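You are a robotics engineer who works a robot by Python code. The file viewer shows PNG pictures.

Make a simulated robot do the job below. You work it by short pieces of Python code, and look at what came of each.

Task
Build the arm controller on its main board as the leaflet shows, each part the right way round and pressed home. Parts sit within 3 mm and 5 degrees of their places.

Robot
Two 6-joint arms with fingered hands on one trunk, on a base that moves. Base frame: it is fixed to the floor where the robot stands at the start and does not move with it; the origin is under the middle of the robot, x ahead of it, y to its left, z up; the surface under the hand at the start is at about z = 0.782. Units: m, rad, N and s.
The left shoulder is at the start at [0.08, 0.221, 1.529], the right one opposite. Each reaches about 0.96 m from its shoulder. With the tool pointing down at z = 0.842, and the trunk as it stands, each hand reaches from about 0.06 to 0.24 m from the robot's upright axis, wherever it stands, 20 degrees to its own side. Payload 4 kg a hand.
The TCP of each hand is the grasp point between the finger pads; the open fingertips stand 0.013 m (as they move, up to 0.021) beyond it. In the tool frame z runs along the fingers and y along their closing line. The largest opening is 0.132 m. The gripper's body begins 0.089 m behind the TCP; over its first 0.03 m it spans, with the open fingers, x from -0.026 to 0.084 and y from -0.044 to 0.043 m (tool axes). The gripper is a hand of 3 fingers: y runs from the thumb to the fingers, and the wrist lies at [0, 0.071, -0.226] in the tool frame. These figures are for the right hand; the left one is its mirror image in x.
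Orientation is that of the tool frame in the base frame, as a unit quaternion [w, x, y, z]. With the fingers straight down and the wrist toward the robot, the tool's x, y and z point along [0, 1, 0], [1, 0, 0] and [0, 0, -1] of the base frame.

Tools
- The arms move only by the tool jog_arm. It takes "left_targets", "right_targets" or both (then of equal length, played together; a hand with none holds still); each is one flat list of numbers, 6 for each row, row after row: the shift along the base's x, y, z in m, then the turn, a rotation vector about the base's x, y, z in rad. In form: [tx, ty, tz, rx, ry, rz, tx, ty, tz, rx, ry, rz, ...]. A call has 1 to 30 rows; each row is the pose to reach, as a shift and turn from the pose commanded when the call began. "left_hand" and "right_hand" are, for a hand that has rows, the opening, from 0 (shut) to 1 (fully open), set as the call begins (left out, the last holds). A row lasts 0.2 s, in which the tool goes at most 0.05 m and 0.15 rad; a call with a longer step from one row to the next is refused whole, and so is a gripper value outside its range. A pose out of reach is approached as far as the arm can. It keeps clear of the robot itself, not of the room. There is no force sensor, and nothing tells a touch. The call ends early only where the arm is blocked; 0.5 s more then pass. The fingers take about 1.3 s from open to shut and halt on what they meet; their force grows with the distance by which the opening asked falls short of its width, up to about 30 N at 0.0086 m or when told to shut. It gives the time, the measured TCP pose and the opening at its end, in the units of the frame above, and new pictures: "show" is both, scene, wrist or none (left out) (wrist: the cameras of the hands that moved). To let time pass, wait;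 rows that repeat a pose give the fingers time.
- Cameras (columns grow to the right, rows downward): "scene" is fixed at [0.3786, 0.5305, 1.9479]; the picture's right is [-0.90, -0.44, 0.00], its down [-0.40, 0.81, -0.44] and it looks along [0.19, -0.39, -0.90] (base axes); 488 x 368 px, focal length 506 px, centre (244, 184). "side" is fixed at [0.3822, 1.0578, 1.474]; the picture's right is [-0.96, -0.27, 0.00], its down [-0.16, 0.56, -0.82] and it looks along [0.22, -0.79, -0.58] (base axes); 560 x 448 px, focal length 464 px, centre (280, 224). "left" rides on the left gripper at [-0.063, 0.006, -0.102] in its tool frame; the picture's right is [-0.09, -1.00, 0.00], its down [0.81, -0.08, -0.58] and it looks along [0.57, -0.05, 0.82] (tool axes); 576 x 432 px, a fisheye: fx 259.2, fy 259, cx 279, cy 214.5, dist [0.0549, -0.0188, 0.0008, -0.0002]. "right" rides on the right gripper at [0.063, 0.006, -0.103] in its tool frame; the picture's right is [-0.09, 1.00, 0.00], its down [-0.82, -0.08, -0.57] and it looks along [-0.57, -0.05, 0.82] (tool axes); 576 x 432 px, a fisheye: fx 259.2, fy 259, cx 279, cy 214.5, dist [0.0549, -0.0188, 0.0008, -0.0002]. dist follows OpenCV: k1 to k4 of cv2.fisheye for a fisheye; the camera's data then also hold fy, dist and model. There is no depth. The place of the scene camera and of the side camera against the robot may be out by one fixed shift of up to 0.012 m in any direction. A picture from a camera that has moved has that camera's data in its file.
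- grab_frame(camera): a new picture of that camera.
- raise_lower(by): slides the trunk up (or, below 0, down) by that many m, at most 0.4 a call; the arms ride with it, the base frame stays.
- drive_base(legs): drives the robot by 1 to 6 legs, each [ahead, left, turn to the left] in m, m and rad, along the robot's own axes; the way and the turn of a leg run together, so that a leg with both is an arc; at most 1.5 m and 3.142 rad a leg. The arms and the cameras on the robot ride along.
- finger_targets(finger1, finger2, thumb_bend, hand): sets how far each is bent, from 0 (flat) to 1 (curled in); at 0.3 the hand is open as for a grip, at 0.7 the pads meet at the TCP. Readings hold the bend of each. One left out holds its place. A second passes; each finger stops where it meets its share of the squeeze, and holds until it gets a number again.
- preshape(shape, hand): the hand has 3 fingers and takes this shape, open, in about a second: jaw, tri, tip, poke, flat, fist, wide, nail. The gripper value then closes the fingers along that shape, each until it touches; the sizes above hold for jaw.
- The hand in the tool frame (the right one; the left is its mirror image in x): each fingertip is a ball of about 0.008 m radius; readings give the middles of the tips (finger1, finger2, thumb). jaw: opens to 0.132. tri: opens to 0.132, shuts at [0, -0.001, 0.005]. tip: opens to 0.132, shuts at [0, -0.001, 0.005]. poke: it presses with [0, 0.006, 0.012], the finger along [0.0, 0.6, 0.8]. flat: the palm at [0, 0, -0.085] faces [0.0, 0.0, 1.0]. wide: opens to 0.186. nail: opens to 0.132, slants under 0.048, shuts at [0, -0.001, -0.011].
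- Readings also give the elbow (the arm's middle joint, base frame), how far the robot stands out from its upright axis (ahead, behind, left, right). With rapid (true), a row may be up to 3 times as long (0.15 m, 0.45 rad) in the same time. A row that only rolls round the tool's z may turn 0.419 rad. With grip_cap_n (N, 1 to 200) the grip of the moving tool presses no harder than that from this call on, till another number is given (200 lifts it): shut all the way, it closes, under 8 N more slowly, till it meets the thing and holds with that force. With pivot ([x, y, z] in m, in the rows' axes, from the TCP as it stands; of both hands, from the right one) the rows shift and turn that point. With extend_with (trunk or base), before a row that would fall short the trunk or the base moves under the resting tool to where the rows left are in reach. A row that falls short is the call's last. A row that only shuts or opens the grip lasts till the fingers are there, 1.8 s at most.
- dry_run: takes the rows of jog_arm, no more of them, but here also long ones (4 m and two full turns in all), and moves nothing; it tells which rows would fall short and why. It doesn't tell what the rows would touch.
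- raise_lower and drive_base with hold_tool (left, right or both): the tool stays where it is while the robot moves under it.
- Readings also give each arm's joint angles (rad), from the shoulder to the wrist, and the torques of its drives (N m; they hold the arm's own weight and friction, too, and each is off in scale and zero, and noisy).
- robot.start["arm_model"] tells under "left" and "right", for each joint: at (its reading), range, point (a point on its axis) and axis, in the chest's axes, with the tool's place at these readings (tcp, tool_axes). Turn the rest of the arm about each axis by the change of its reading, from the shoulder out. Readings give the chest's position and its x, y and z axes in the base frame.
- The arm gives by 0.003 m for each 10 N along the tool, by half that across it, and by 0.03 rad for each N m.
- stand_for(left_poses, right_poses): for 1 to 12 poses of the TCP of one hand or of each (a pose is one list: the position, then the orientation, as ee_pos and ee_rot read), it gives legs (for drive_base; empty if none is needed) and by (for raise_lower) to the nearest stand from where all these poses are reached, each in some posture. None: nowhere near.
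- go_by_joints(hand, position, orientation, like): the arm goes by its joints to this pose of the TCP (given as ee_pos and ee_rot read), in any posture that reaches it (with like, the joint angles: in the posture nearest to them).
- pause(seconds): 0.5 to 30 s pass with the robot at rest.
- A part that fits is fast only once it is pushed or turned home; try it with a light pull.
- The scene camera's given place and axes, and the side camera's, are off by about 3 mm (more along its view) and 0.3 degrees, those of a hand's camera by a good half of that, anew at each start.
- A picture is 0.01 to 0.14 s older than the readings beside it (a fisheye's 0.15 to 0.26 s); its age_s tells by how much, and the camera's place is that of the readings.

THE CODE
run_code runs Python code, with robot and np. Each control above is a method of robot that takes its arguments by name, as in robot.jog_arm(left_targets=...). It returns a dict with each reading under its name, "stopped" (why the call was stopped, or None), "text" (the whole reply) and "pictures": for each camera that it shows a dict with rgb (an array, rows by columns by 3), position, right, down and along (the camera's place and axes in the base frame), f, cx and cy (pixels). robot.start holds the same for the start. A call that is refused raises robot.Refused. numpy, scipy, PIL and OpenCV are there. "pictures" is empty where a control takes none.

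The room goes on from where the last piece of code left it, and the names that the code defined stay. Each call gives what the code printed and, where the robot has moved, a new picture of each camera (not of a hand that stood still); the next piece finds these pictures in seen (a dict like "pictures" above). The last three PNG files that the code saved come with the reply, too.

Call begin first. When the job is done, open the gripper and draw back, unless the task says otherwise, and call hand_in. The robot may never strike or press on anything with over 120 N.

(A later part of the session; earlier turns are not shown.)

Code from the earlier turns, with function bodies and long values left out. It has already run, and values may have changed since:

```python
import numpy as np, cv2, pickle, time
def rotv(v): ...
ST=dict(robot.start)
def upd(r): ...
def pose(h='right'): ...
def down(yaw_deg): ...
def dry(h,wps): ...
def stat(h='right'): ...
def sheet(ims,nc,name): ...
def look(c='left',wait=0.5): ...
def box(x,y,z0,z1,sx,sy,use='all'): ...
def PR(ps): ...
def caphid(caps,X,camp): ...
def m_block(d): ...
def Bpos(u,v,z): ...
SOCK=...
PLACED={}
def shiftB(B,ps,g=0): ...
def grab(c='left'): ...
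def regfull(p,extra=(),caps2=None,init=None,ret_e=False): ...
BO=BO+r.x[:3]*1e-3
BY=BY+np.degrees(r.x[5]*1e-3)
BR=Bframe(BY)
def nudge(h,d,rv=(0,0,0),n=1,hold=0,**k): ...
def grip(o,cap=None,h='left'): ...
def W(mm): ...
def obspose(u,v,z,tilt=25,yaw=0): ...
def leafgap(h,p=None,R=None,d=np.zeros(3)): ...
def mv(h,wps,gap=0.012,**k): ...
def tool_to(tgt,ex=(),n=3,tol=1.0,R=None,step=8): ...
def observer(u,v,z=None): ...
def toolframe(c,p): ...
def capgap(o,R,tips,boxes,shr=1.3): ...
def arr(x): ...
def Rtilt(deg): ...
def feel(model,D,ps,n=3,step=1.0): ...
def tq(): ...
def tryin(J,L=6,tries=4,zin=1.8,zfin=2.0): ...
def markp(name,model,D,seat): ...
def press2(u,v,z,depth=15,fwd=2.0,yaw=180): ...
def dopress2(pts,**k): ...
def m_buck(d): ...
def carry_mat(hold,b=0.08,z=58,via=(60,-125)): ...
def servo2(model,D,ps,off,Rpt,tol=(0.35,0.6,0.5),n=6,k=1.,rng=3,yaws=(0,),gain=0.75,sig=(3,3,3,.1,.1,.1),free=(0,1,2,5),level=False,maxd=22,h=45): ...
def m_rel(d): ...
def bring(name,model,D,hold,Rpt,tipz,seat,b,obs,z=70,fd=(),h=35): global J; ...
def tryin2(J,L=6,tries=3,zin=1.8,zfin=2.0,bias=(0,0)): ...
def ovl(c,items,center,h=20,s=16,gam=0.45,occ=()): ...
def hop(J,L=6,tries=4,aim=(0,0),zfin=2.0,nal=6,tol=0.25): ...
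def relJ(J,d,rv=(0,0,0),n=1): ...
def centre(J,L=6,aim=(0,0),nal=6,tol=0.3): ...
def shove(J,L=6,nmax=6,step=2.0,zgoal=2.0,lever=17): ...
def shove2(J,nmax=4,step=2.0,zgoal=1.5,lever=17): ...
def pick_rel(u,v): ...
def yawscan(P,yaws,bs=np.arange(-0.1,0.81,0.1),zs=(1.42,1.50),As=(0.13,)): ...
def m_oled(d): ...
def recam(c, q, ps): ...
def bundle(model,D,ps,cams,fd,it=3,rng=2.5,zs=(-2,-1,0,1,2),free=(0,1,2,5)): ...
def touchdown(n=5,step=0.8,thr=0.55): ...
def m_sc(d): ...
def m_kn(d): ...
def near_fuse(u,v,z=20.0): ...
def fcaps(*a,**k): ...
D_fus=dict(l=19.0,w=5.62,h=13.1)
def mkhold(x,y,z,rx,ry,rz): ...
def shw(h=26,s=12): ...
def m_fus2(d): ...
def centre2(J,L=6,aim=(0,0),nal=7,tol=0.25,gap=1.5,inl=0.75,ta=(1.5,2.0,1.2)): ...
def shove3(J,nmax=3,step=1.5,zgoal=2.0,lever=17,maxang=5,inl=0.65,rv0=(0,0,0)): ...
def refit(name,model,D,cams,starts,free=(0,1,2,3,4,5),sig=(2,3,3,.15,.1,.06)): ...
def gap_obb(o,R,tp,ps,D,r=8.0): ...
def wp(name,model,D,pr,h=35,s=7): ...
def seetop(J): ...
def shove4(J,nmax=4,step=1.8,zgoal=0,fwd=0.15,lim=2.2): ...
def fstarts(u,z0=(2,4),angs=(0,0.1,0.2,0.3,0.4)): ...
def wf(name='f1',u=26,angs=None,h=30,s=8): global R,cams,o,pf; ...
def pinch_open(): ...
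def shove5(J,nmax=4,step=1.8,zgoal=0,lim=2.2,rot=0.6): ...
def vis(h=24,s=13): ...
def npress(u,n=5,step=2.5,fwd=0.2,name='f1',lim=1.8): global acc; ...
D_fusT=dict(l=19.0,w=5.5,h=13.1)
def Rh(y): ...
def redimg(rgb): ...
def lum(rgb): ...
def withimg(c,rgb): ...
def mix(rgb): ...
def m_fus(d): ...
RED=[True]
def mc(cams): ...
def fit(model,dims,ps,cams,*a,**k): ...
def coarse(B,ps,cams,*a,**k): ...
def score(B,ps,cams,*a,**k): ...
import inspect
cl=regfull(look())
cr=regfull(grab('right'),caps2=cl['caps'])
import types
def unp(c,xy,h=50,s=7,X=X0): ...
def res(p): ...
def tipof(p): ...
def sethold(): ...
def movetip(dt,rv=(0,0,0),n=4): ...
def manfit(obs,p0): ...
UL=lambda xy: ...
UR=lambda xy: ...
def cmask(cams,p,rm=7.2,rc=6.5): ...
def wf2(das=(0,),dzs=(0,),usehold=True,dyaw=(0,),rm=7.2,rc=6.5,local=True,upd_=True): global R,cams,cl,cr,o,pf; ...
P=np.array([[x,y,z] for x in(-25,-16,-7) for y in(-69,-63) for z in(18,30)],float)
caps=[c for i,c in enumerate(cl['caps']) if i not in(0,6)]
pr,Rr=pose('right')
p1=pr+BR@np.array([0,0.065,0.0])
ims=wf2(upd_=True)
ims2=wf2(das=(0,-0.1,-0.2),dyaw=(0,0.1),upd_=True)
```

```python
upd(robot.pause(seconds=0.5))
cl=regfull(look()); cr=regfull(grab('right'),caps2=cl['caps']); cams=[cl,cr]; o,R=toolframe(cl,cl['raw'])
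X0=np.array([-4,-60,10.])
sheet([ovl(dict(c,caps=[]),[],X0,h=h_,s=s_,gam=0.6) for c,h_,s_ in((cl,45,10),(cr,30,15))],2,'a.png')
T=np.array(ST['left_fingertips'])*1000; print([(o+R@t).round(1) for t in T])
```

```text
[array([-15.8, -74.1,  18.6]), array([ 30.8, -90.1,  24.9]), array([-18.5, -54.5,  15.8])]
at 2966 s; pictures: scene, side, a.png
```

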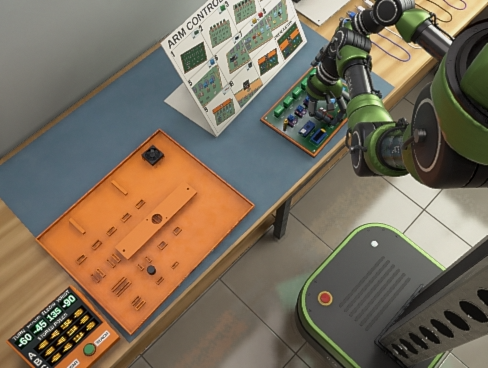

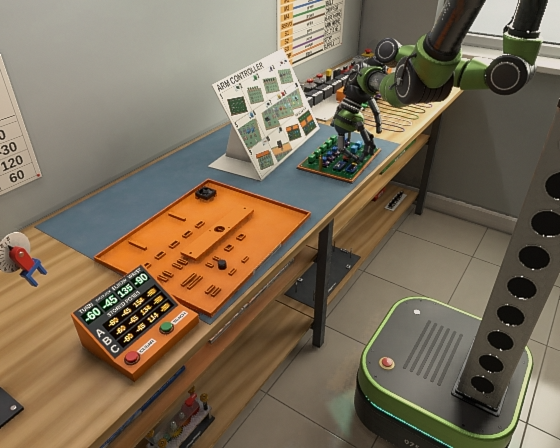

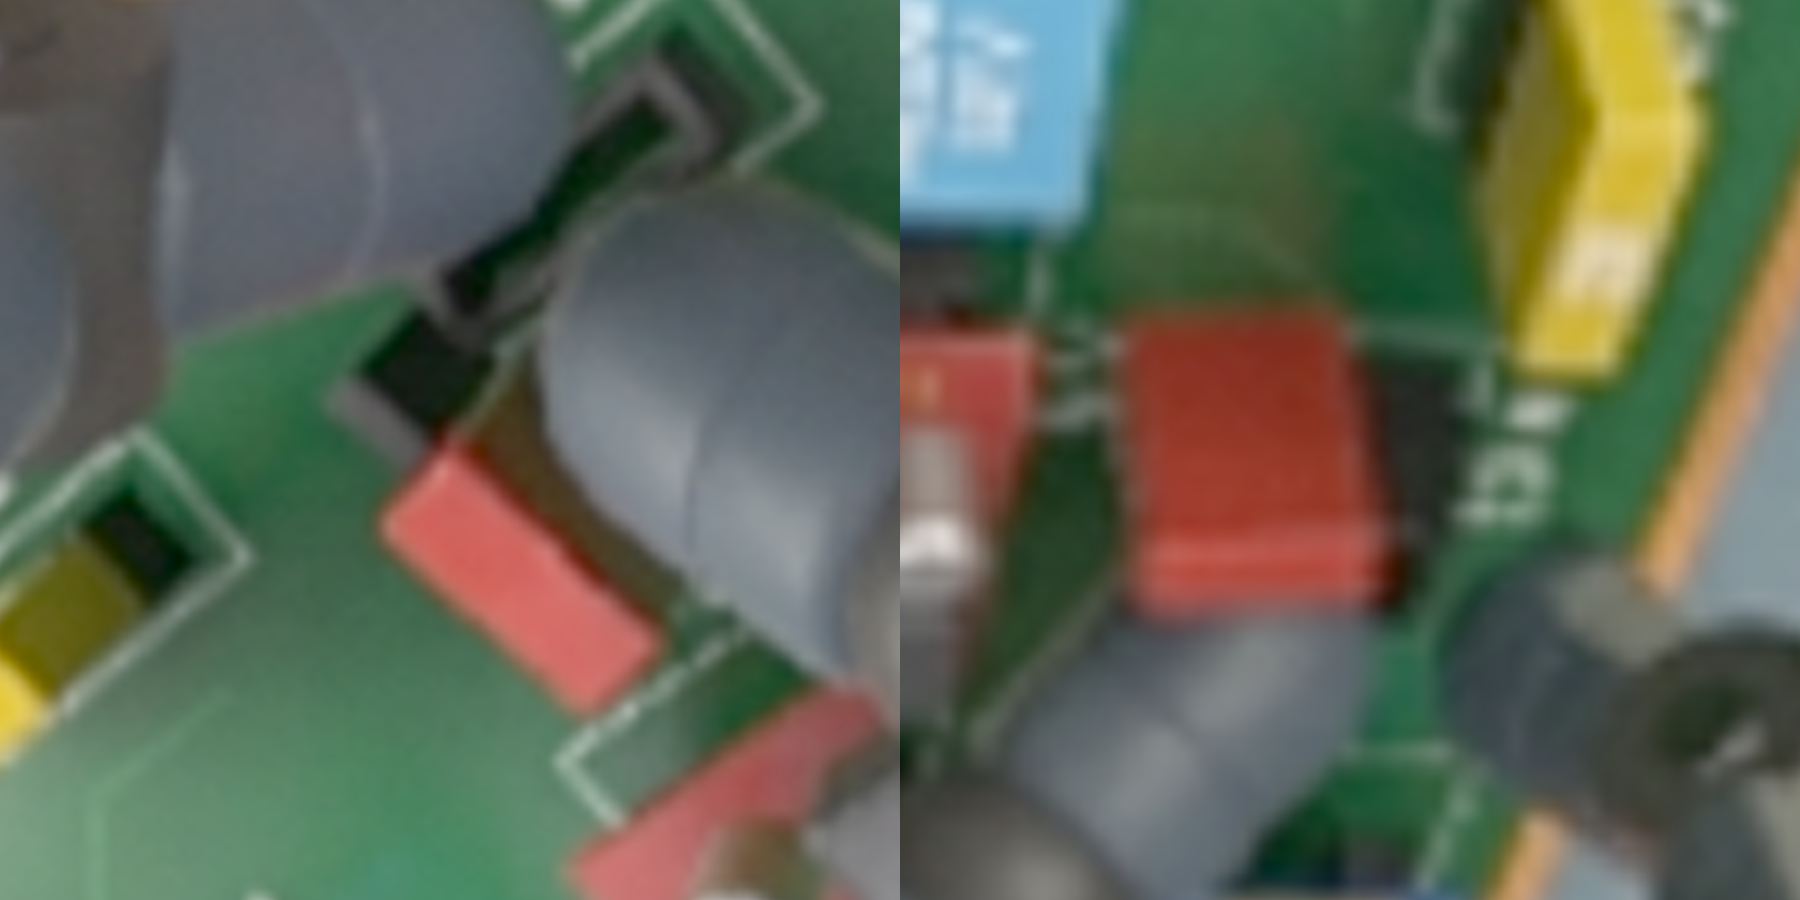

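```python
def Rend(yaw,flip=1):
    # fuse standing on its end: part z (top direction) horizontal at angle yaw, part x vertical
    z=np.array([np.cos(np.radians(yaw)),np.sin(np.radians(yaw)),0]); x=np.array([0,0,flip*1.]); return np.c_[x,np.cross(z,x),z]
# a block model in the standing frame: origin on the floor under the body's middle, y = direction to the top face
def m_end(d): return [box(0,0,0,d['l'],d['w'],d['h'])]
def m_end2(d): return [box(0,0,0,d['l'],d['w'],d['h']),box(0,-d['h']/2-3.25,2.35,16.65,2.4,6.5)]
pe=refit('f0',m_end,D_fus,cams,[np.array([u,v,0,0,0,a]) for u in(-4,-1) for v in(-57,-54) for a in(-0.15,0,0.15)],free=(0,1,5),sig=(3,3,.2))
sheet([ovl(dict(c,caps=[]),[(m_end2(D_fus),pe)],X0,h=h_,s=s_,gam=0.6) for c,h_,s_ in((cl,45,8),(cr,30,12))],2,'a.png')
names=[k for k,v in globals().items() if isinstance(v,types.FunctionType)]; print(names[names.index('wf'):])
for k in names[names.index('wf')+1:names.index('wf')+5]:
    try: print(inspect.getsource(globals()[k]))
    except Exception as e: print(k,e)
```

```text
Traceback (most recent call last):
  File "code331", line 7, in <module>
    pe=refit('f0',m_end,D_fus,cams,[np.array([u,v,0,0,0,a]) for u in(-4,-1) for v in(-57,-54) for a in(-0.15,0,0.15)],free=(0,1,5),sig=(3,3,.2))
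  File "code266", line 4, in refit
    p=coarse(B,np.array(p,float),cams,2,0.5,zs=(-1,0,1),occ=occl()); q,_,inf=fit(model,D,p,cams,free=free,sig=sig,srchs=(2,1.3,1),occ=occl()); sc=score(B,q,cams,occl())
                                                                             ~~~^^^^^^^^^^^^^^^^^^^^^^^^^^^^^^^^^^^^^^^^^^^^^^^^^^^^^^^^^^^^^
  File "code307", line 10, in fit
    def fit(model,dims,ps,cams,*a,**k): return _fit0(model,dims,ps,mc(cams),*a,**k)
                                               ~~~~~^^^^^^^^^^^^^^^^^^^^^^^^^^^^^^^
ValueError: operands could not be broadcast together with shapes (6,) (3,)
at 2966 s; pictures: none, as the robot has not moved
```

```python
pe=refit('f0',m_end,D_fus,cams,[np.array([u,v,0,0,0,a]) for u in(-4,-1) for v in(-57,-54) for a in(-0.15,0,0.15)],free=(0,1,2,5),sig=(3,3,.3,.1,.1,.2))
sheet([ovl(dict(c,caps=[]),[(m_end2(D_fus),pe)],X0,h=h_,s=s_,gam=0.6) for c,h_,s_ in((cl,45,8),(cr,30,12))],2,'a.png')
names=[k for k,v in globals().items() if isinstance(v,types.FunctionType)]; print(names[names.index('wf'):])
```

```text
f0 [-5.81 -53.70 -0.03 | 0.0 0.0 6.8] sc 0.63 {'n': 213, 'inl': 0.72, 'med': 0.32}
['wf', 'pinch_open', 'shove5', 'vis', 'npress', 'redimg', 'lum', 'withimg', 'mix', '_fit0', '_coarse0', '_score0', 'mc', 'unp', 'tipof', 'sethold', 'wf2', 'movetip', 'manfit', 'UL', 'UR', 'cmask', 'Rend', 'm_end', 'm_end2']
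at 2966 s; pictures: a.png
```

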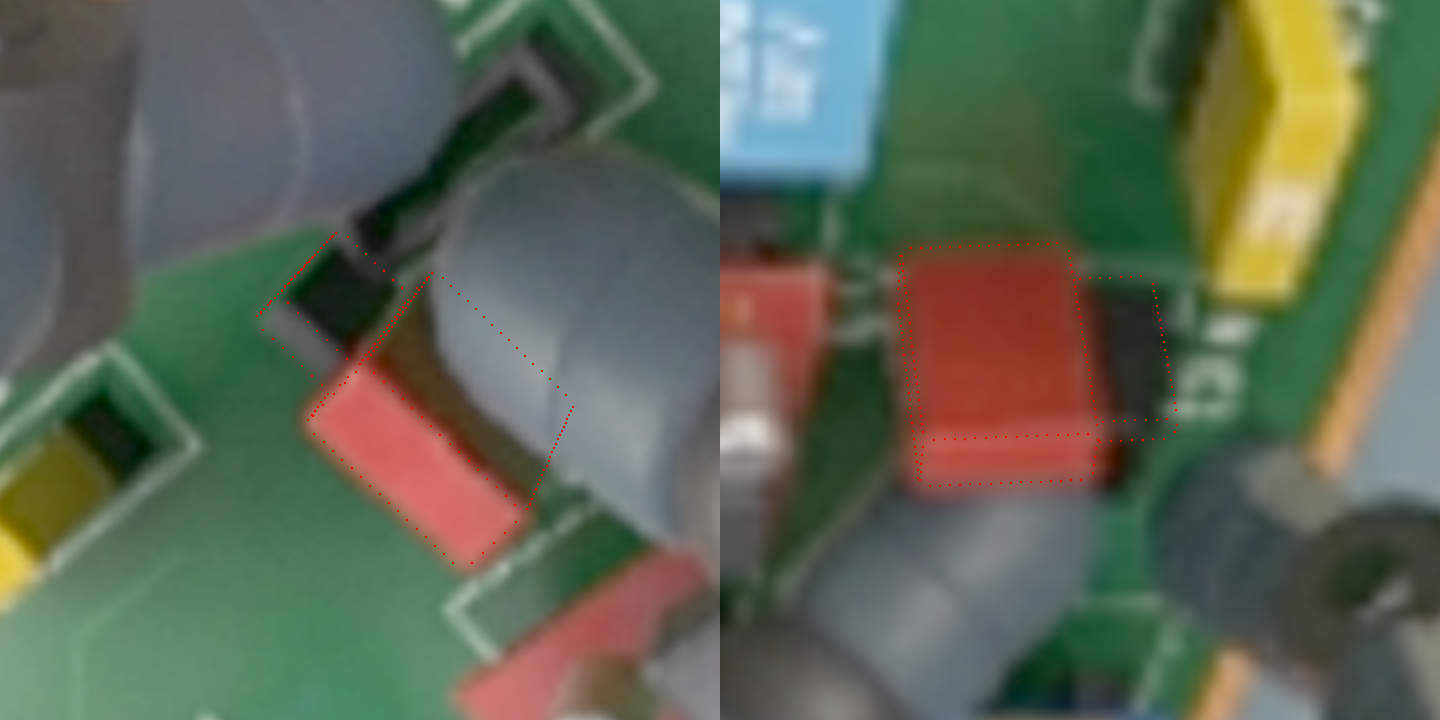

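```python
nudge('left',BR@np.array([-2.0,0,2.0])/1000,n=3); nudge('left',BR@np.array([-2.0,0,10])/1000,n=4); nudge('left',BR@np.array([0,0,35])/1000,n=5)
def seeE(p0=None,right=True,h=45):
    global pe,cl,cr,cams,o,R
    p0=pe if p0 is None else p0
    ex=shiftB(m_end2(D_fus),p0,2); cl=regfull(look(),ex); cams=[cl]
    if right: cr=regfull(grab('right'),ex,caps2=cl['caps']); cams.append(cr)
    o,R=toolframe(cl,cl['raw'])
    pe=refit('f0',m_end,D_fus,cams,[p0],free=(0,1,2,5),sig=(3,3,.3,.1,.1,.2))
    return [ovl(c,[(m_end2(D_fus),pe)],pe[:3]+[0,0,10],h=h_,s=s_,gam=0.6) for c,h_,s_ in zip(cams,(45,30),(8,12))]
sheet(seeE(),2,'a.png'); print(o.round(1))
```

```text
f0 [-5.96 -54.39 -0.00 | 0.0 0.0 11.3] sc 0.52 {'n': 157, 'inl': 0.54, 'med': 0.2}
[-18.6 -57.3  65.4]
at 2970 s; pictures: scene, left, side, a.png
```

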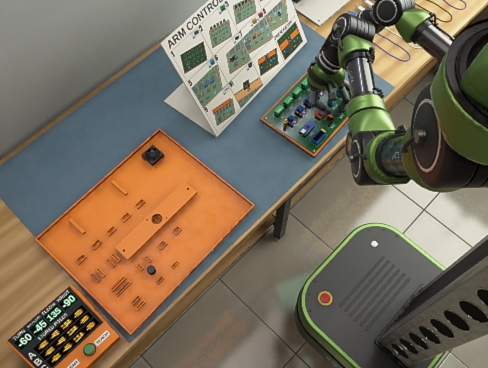

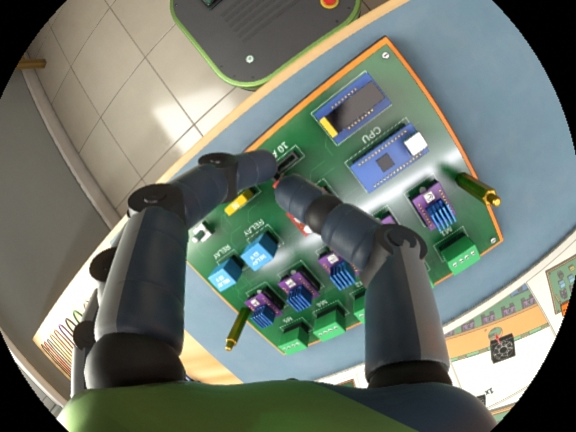

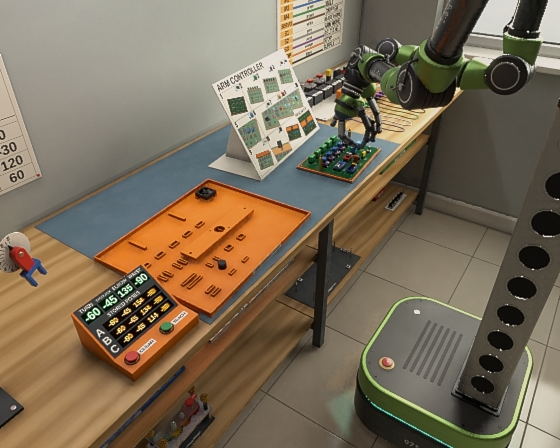

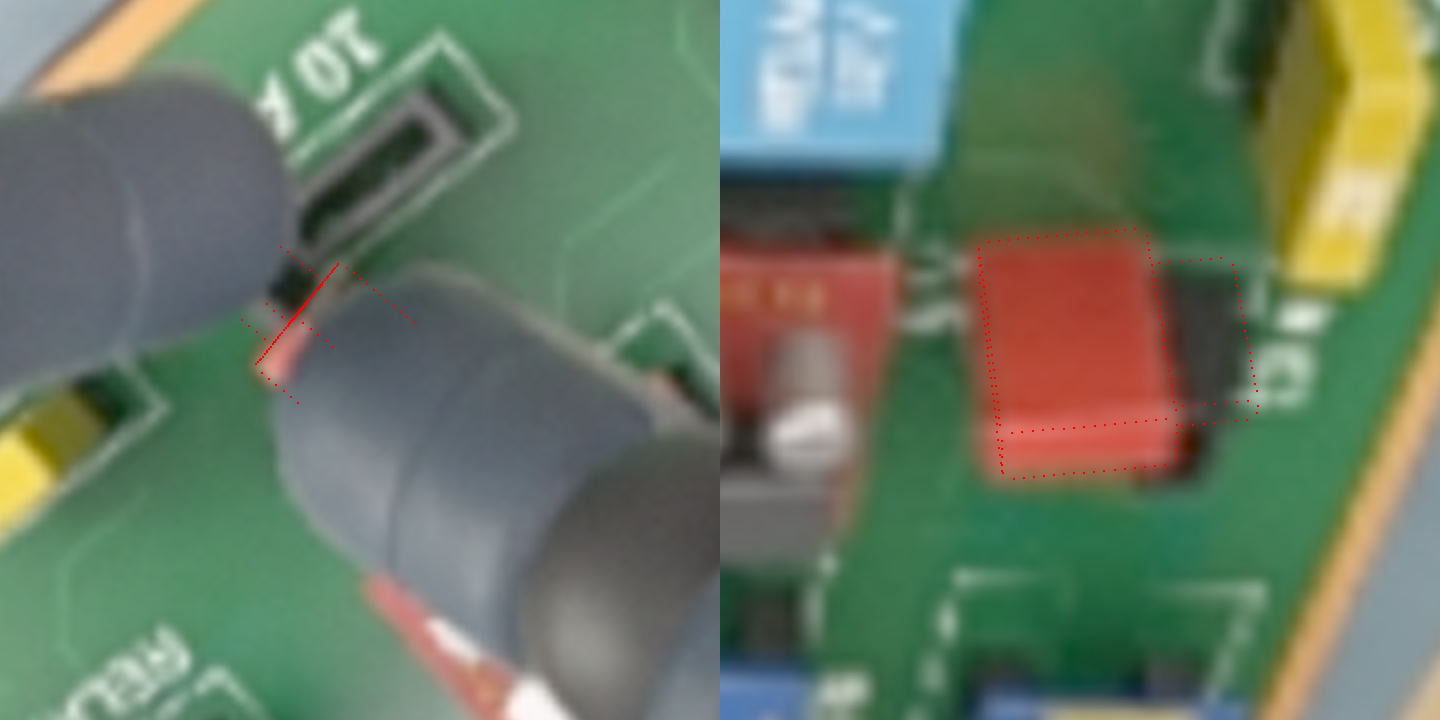

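```python
pe=np.array([-5.81,-53.70,0,0,0,np.radians(6.8)])
nudge('left',BR@np.array([0,0,8])/1000,n=2)
Rv=down(BY-119); P=Bpos(-10,-58,72)
print(dry('left',[(P,Rv),(Bpos(-10,-58,18),Rv)]))
mv('left',[(P,Rv)],step=0.015,astep=0.07)
upd(robot.preshape(shape='jaw',hand='left')); upd(robot.pause(seconds=0.5)); grip(W(40),4); upd(robot.pause(seconds=1.0))
tp=lambda: (np.array(ST['left_fingertips'])*1000).round(1).tolist()
print(tp(),ST['left_bend'])
for b in (0.66,0.70,0.705,0.71):
    upd(robot.finger_targets(finger1=0.42,finger2=b,thumb_bend=b,hand='left')); T=np.array(tp()); print(b,T.tolist(),ST['left_bend'],np.linalg.norm(T[1]-T[2]).round(1))
stat('left')
```

```text
every row is in reach
left fingertips at the last pose, as now bent (base frame): [[0.489, -0.255, 0.805], [0.477, -0.302, 0.805], [0.509, -0.25, 0.808]]
[[-12.3, 28.2, 5.1], [11.9, 28.1, 5.1], [0.5, -28.6, 4.2]] [0.58, 0.58, 0.58]
0.66 [[-11.7, 41.0, 5.9], [12.1, 19.6, 6.0], [0.2, -19.3, 5.0]] [0.5, 0.63, 0.64] 40.7
0.7 [[-12.1, 53.3, 4.6], [11.9, 11.1, 6.0], [0.3, -8.7, 4.5]] [0.42, 0.68, 0.7] 23.0
0.705 [[-12.1, 53.3, 4.6], [11.5, 8.1, 4.9], [0.3, -8.7, 4.5]] [0.42, 0.7, 0.7] 20.2
0.71 [[-12.1, 53.3, 4.6], [12.3, 5.9, 4.0], [0.8, -8.4, 3.0]] [0.42, 0.71, 0.71] 18.4
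left [ 0.5042 -0.2562  0.8638] yaw -133.0 z [-0.0015 -0.0037 -1.    ] w 0.0478 q [-0.876  0.305  0.     1.258 -0.644 -1.836 -1.22 ] chest [0.1311, -0.0364, 1.4773] t 2982.3
at 2982 s; pictures: scene, left, side
```

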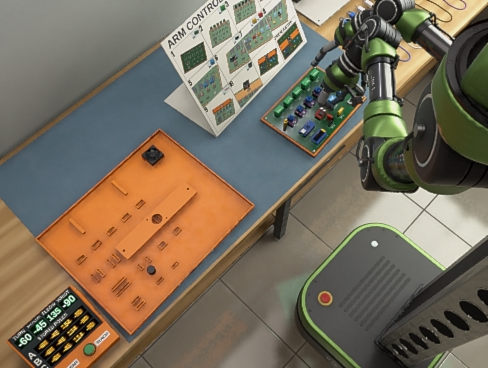

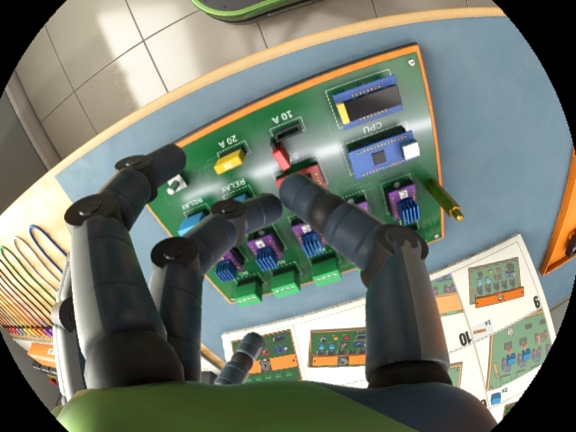

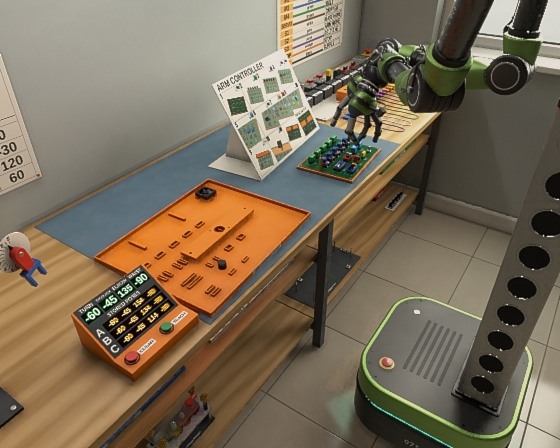

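```python
grip(W(40),200); upd(robot.pause(seconds=0.5))
upd(robot.finger_targets(finger1=0.42,finger2=0.668,thumb_bend=0.668,hand='left')); upd(robot.pause(seconds=0.5)); print(tp())
AX=np.array([11.6,16.3,1.0]); AX/=np.linalg.norm(AX); PM=np.array([5.6,-0.9,4.1])
def Rpin(psi,tilt=0):
    zt=np.array([0,0,1.])-AX[2]*AX; zt/=np.linalg.norm(zt); A=np.c_[AX,np.cross(zt,AX),zt]
    a=np.array([np.cos(np.radians(psi)),np.sin(np.radians(psi)),0]); z=np.array([0,0,-1.]); B=np.c_[a,np.cross(z,a),z]
    return rotv(a*np.radians(tilt))@B@A.T
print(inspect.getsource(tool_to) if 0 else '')
Rg=Rpin(6.8); print(Rg.round(2), (BR.T@pose('left')[1]).round(2))
Pg=pe[:3]+PR(pe)@np.array([0,2,14.]); og=Pg-Rg@PM; print(og)
bx=[b for k in PLACED for b in PLACED[k]]; print('gaps',capgap(og,Rg,np.array(ST['left_fingertips']),bx),capgap(og,Rg,np.array(ST['left_fingertips']),SOCK))
mv('left',[(Bpos(*(og+[0,0,40])),BR@Rg)],step=0.01)
tool_to(og+[0,0,22],n=3,tol=0.6,R=Rg)
sheet(seeE(),2,'a.png'); print(o.round(1))
```

```text
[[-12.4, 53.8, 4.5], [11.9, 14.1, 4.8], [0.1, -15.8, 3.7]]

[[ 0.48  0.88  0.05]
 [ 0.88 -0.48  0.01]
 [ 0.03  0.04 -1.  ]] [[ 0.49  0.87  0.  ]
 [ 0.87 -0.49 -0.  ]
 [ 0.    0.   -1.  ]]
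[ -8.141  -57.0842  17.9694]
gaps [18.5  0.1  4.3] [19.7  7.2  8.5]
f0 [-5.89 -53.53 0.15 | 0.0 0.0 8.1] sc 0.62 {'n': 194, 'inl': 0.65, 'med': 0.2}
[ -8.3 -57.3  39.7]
at 2989 s; pictures: scene, left, side, a.png
```

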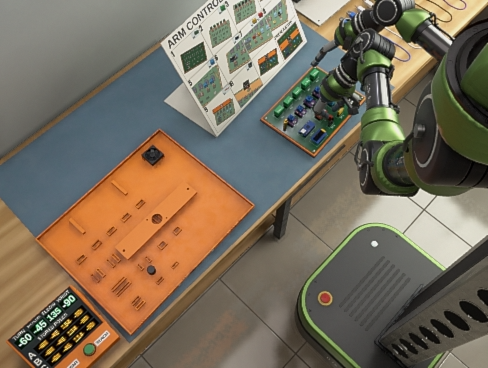

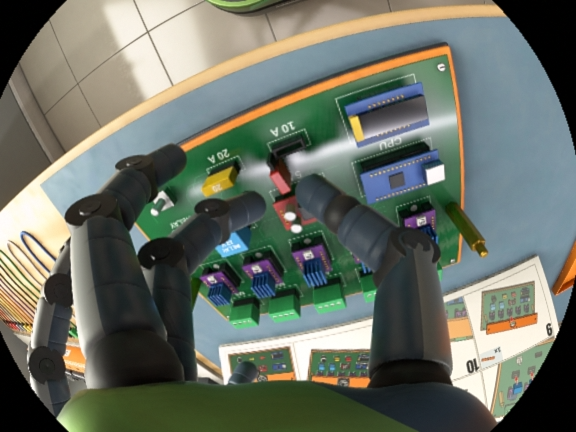

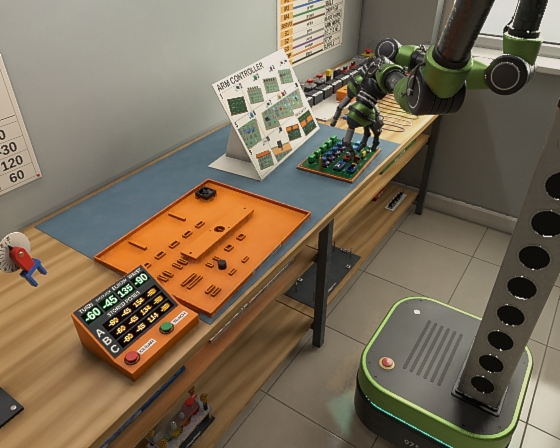

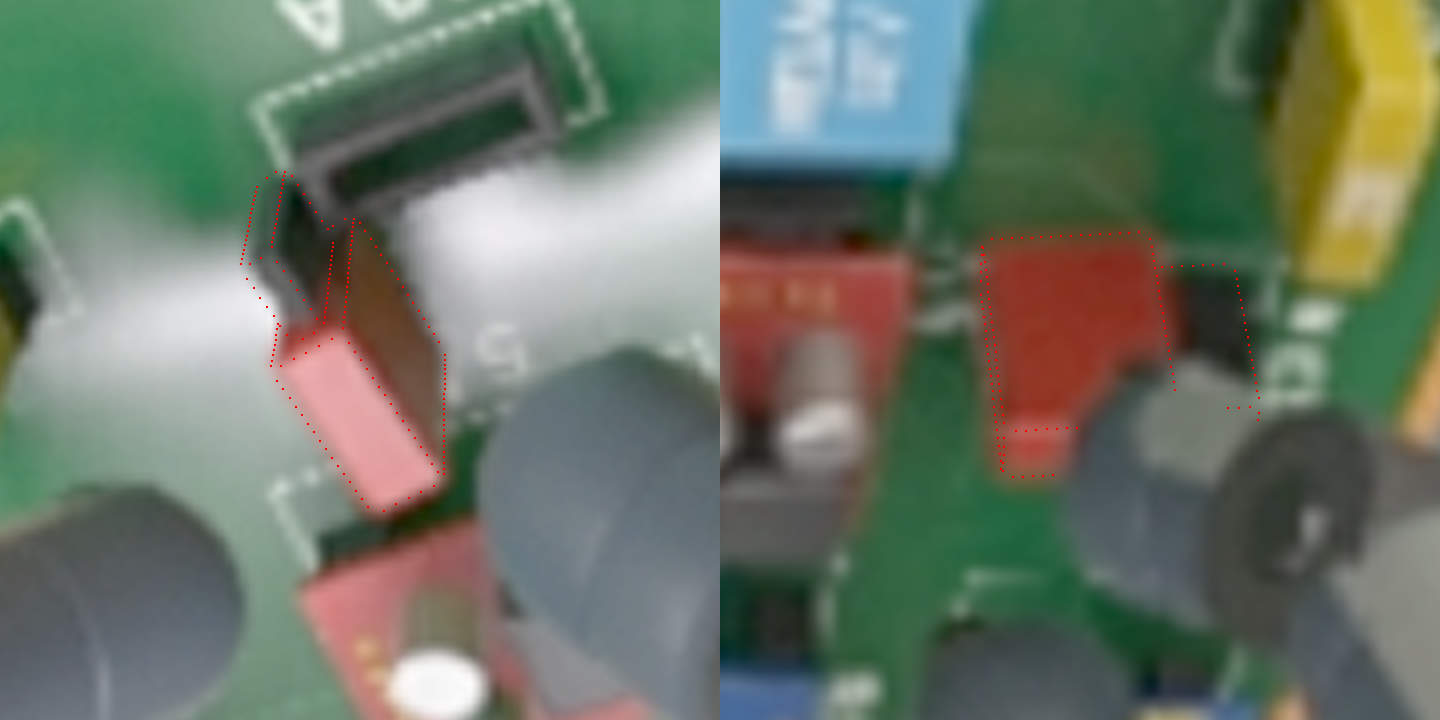

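```python
T=np.array(ST['left_fingertips'])
for k in ('f1','r0','buck'): print(k,capgap(og,Rg,T,PLACED[k]))
print([(b['c'].round(1),b['h'].round(1)) for b in PLACED['f1']])
for a,b,r in fcaps(T,og,Rg)[3:6]: print(np.round(a,1),np.round(b,1),r)
Rg=Rpin(7.5); Pg=np.array([-6.1,-51.6,14.5]); og=Pg-Rg@PM
tool_to(og+[0,0,9],n=3,tol=0.5,R=Rg)
ims=seeE(); print(o.round(1),og.round(1))
X=np.array([15,-62,22.]); sheet(ims+[ovl(dict(c,caps=[]),[],X,h=h_,s=s_,gam=0.6) for c,h_,s_ in((cl,72,5),(cr,45,8))],2,'a.png')
```

```text
f1 [18.5  0.1 34.8]
r0 [49.1 16.5 47.6]
buck [55.3  9.1  4.3]
[(array([ 26., -66.,  15.]), array([9.5, 2.8, 6.6]))]
[ 10.2 -53.4  14.1] [ 21.7 -60.2  31.4] 7.2
[ 21.7 -60.2  31.4] [ 29.5 -65.6  65.5] 11.5
[ 29.5 -65.6  65.5] [ 20.9 -62.5 114.5] 13
f0 [-5.94 -53.51 0.09 | 0.0 0.0 7.4] sc 0.62 {'n': 180, 'inl': 0.69, 'med': 0.19}
[ -8.1 -57.2  27.7] [ -8.1 -57.   18.5]
at 2992 s; pictures: scene, left, side, a.png
```

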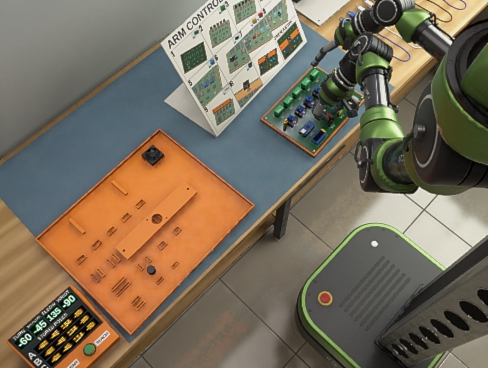

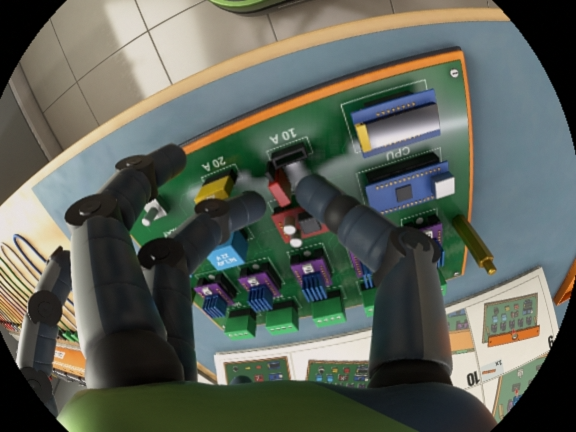

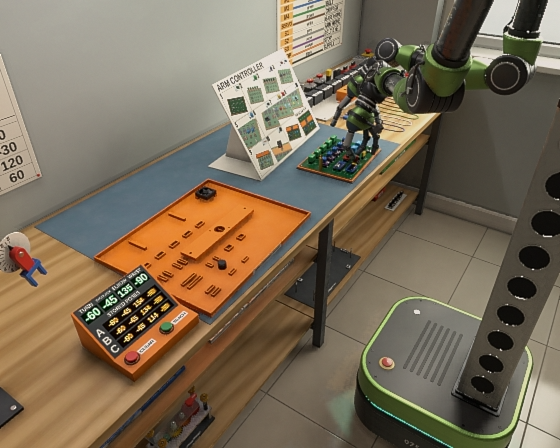

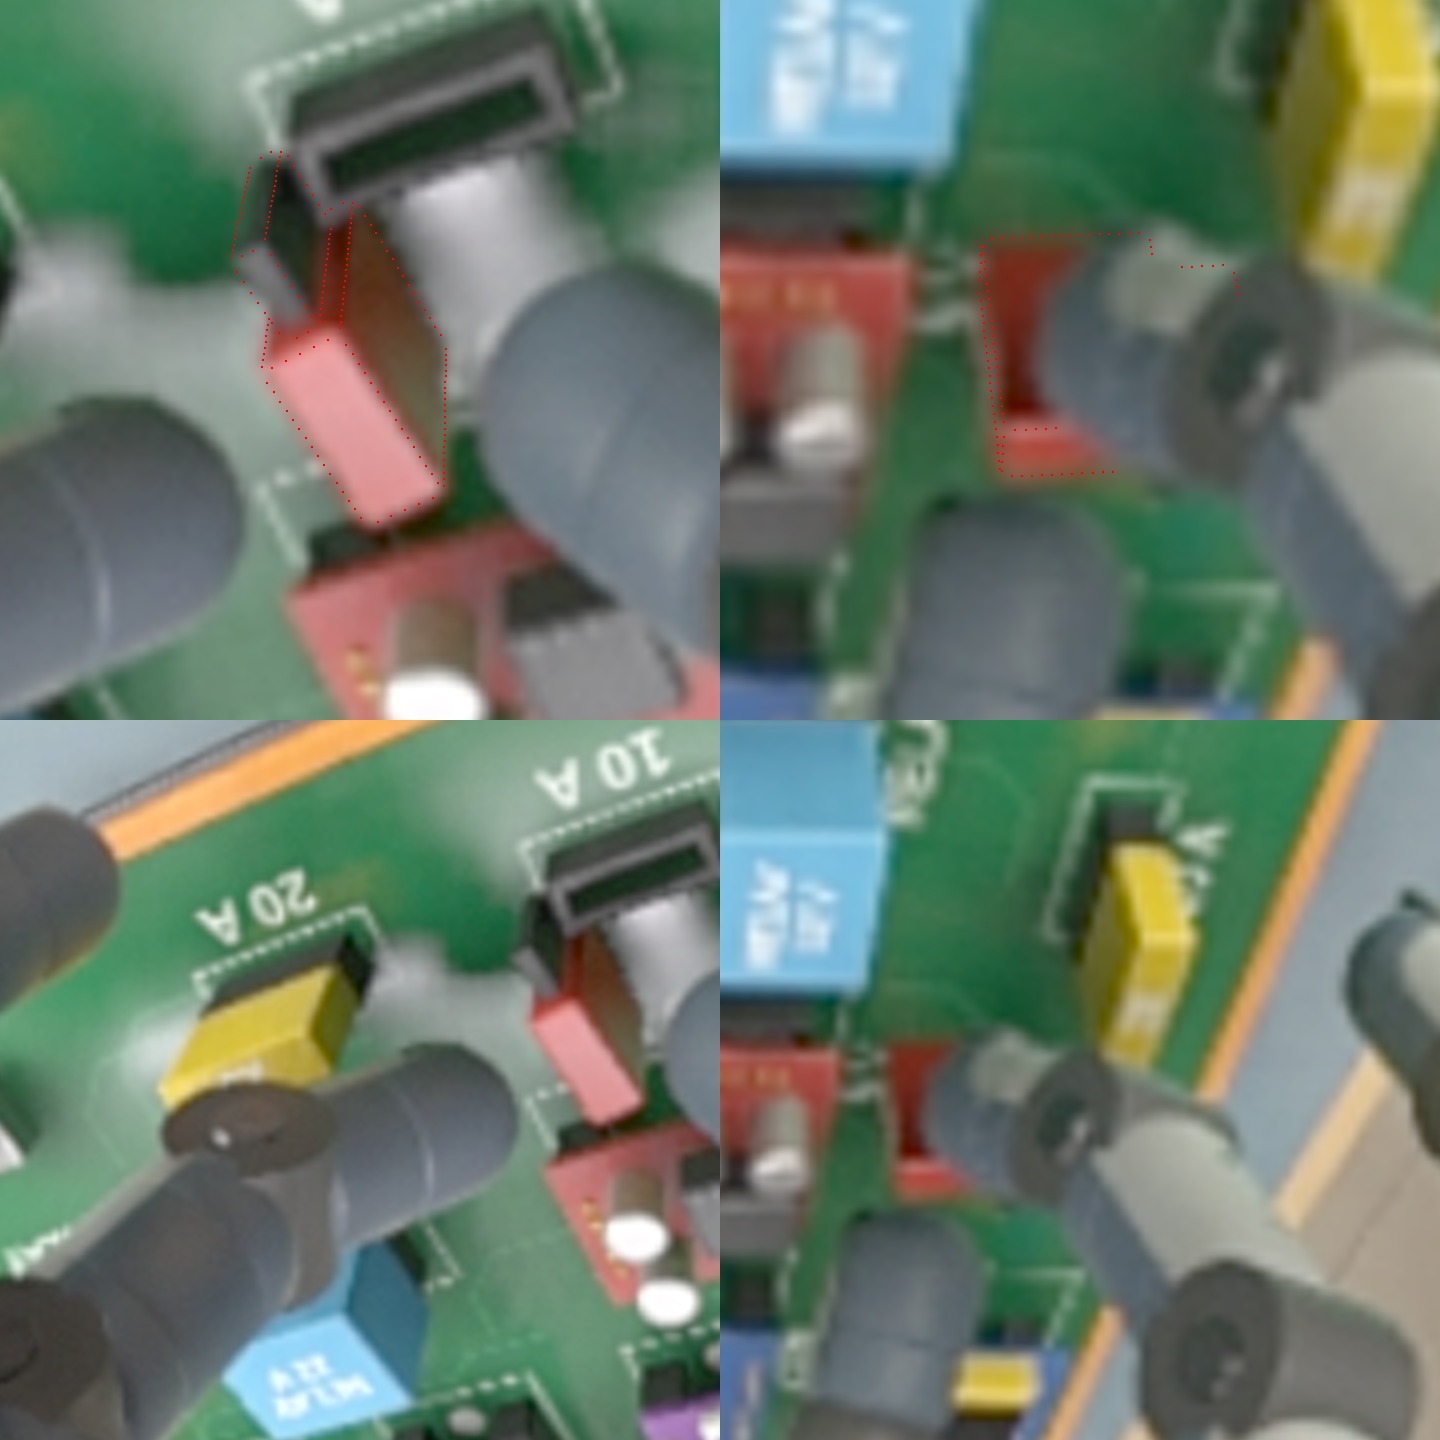

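```python
nudge('left',BR@np.array([0,0,-5])/1000,n=4); tool_to(og,n=2,tol=0.5,R=Rg)
ims=seeE(); print(o.round(1),og.round(1),tp())
if np.abs(pe[:2]-[-5.9,-53.5]).max()<0.8 and np.abs(o-og).max()<1.0:
    upd(robot.jog_arm(left_targets=[0]*6,grip_cap_n=4))
    upd(robot.finger_targets(finger2=0.708,thumb_bend=0.708,hand='left')); print(tp(),ST['left_bend']); upd(robot.pause(seconds=1.0)); print(tp(),ST['left_bend'])
    ims+=seeE()
sheet(ims,2,'a.png')
```

```text
f0 [-8.51 -53.17 0.01 | 0.0 0.0 14.6] sc 0.35 {'n': 136, 'inl': 0.48, 'med': 0.29}
[ -8.3 -57.3  17.2] [ -8.1 -57.   18.5] [[-12.4, 53.8, 4.5], [11.2, 7.8, 6.3], [0.1, -15.8, 3.7]]
at 2998 s; pictures: scene, left, side, a.png
```

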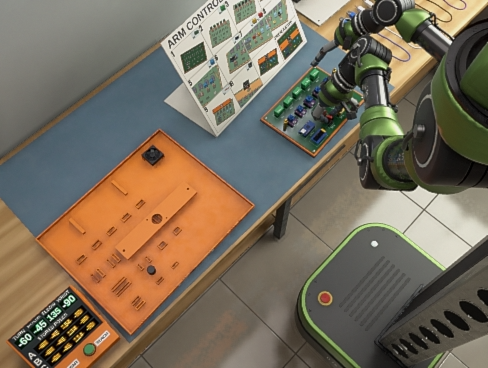

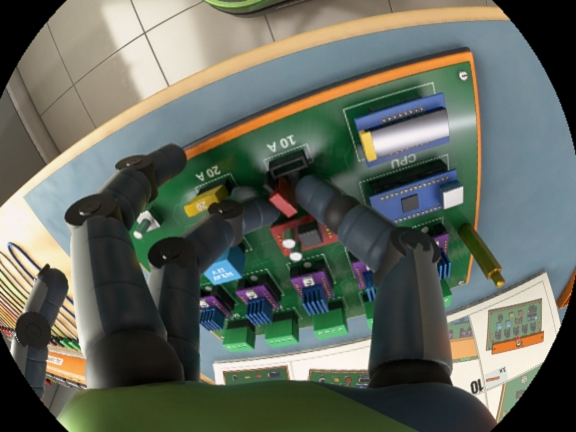

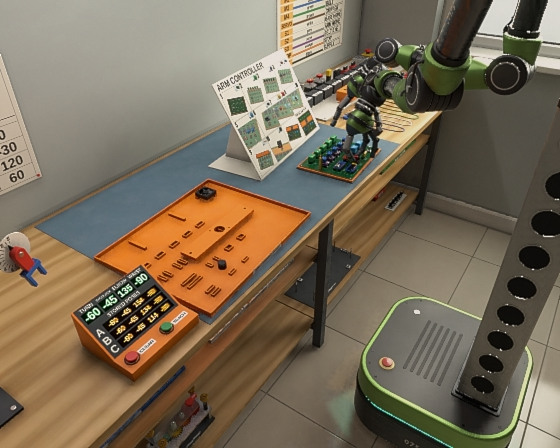

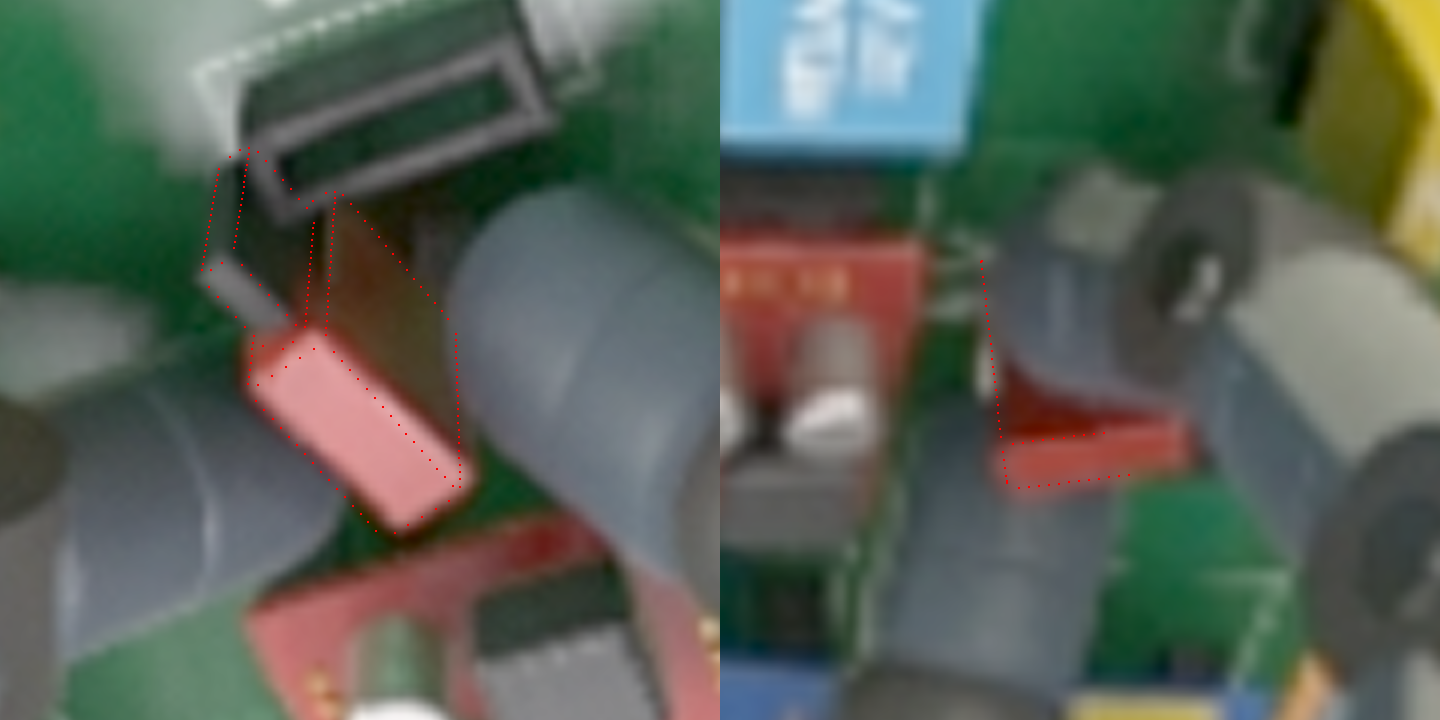

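```python
pe=refit('f0',m_end,D_fus,cams,[np.array([-6.5,-53.3,0,0,ry,a]) for ry in(0,-0.1,-0.2) for a in(0.15,0.3)],sig=(3,3,.5,.05,.15,.2))
RED[0]=False
py=refit('f1',m_block,D_fusT,cams,[np.array([26,-66.05-20*np.sin(a),21.3,a,0,0]) for a in(0,0.08,0.16)])
RED[0]=True
X=np.array([22,-64,16.]); sheet([ovl(c,[(m_end2(D_fus),pe)],pe[:3]+[0,0,10],h=h_,s=s_,gam=0.6) for c,h_,s_ in zip(cams,(45,30),(8,12))]+[ovl(dict(c,caps=[]),[(m_block(D_fusT),np.array([26,-66.05,21.3,0,0,0]))],X,h=h_,s=s_,gam=0.6) for c,h_,s_ in((cl,45,8),(cr,36,10))],2,'a.png'); print(tq(),ST['left_bend'])
```

```text
f0 [-8.20 -53.96 -0.22 | -3.1 -2.1 18.4] sc 0.50 {'n': 127, 'inl': 0.66, 'med': 0.24}
f1 [25.55 -69.85 22.86 | 10.9 -1.1 1.7] sc 0.62 {'n': 188, 'inl': 0.65, 'med': 0.24}
[14.41  6.57] [0.42, 0.69, 0.66]
at 2998 s; pictures: a.png
```

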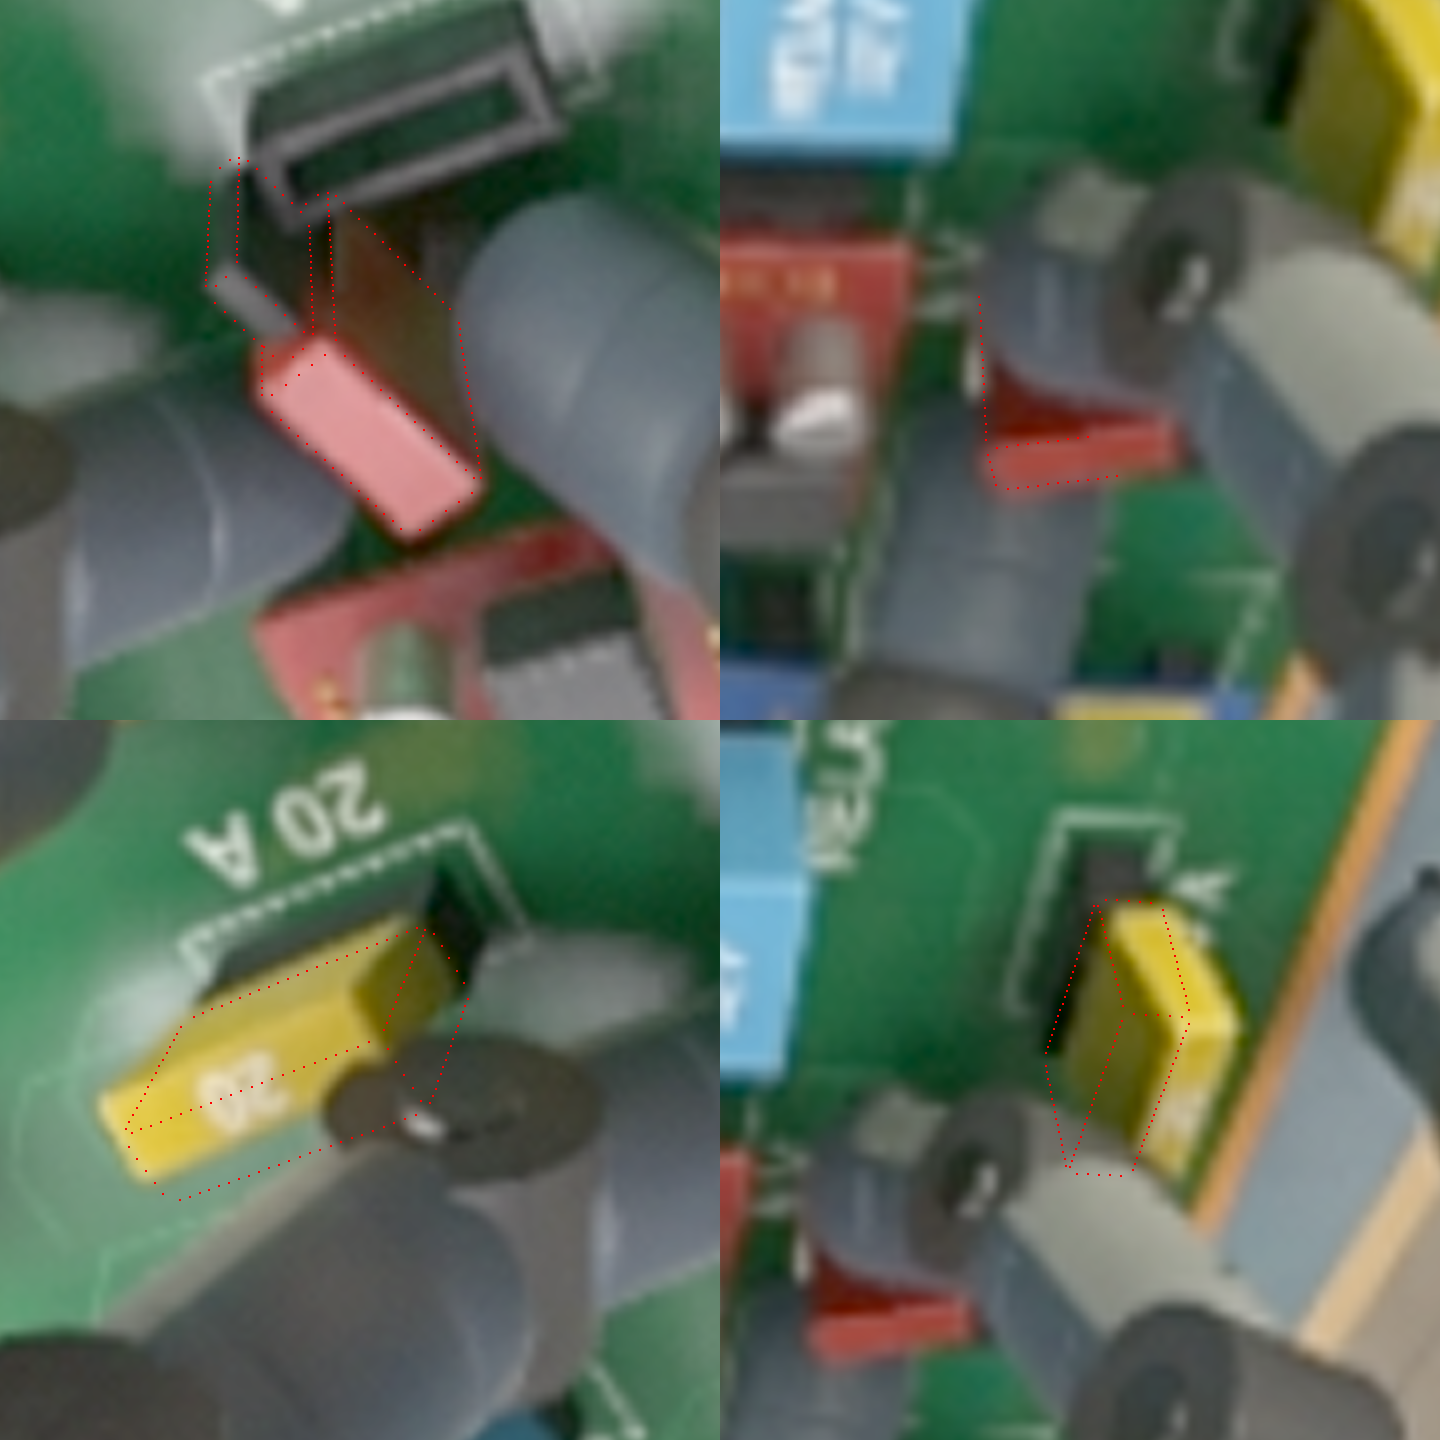

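```python
nudge('left',BR@np.array([0,0,4])/1000,n=3); print(tp()); nudge('left',BR@np.array([0,0,10])/1000,n=4); print(tp()); nudge('left',BR@np.array([0,0,12])/1000,n=3)
upd(robot.pause(seconds=0.5)); print(tp(),ST['left_bend'])
ims=seeE(np.array([-8.2,-54,0,0,0,np.radians(18)]))
RED[0]=False
py=refit('f1',m_block,D_fusT,cams,[np.array([26,-66.05-20*np.sin(a),21.3+6*a,a,0,0]) for a in(0,0.08,0.16,0.24)])
RED[0]=True
X=np.array([22,-64,16.]); sheet(ims+[ovl(dict(c,caps=[]),[(m_block(D_fusT),py)],X,h=h_,s=s_,gam=0.6) for c,h_,s_ in((cl,45,8),(cr,36,10))],2,'a.png'); print(o)
```

```text
[[-12.4, 53.8, 4.5], [12.3, 12.4, 4.3], [0.1, -15.8, 3.7]]
[[-12.4, 53.8, 4.5], [12.2, 16.1, 4.5], [0.1, -15.8, 3.7]]
[[-12.4, 53.8, 4.5], [12.2, 16.1, 4.5], [0.1, -15.8, 3.7]] [0.42, 0.65, 0.66]
f0 [-6.33 -51.31 0.03 | 0.0 0.0 13.7] sc 0.60 {'n': 177, 'inl': 0.66, 'med': 0.22}
f1 [26.28 -67.50 22.38 | 4.4 2.5 1.7] sc 0.74 {'n': 229, 'inl': 0.78, 'med': 0.25}
[ -8.0395 -57.6786  44.1324]
at 3003 s; pictures: scene, left, side, a.png
```

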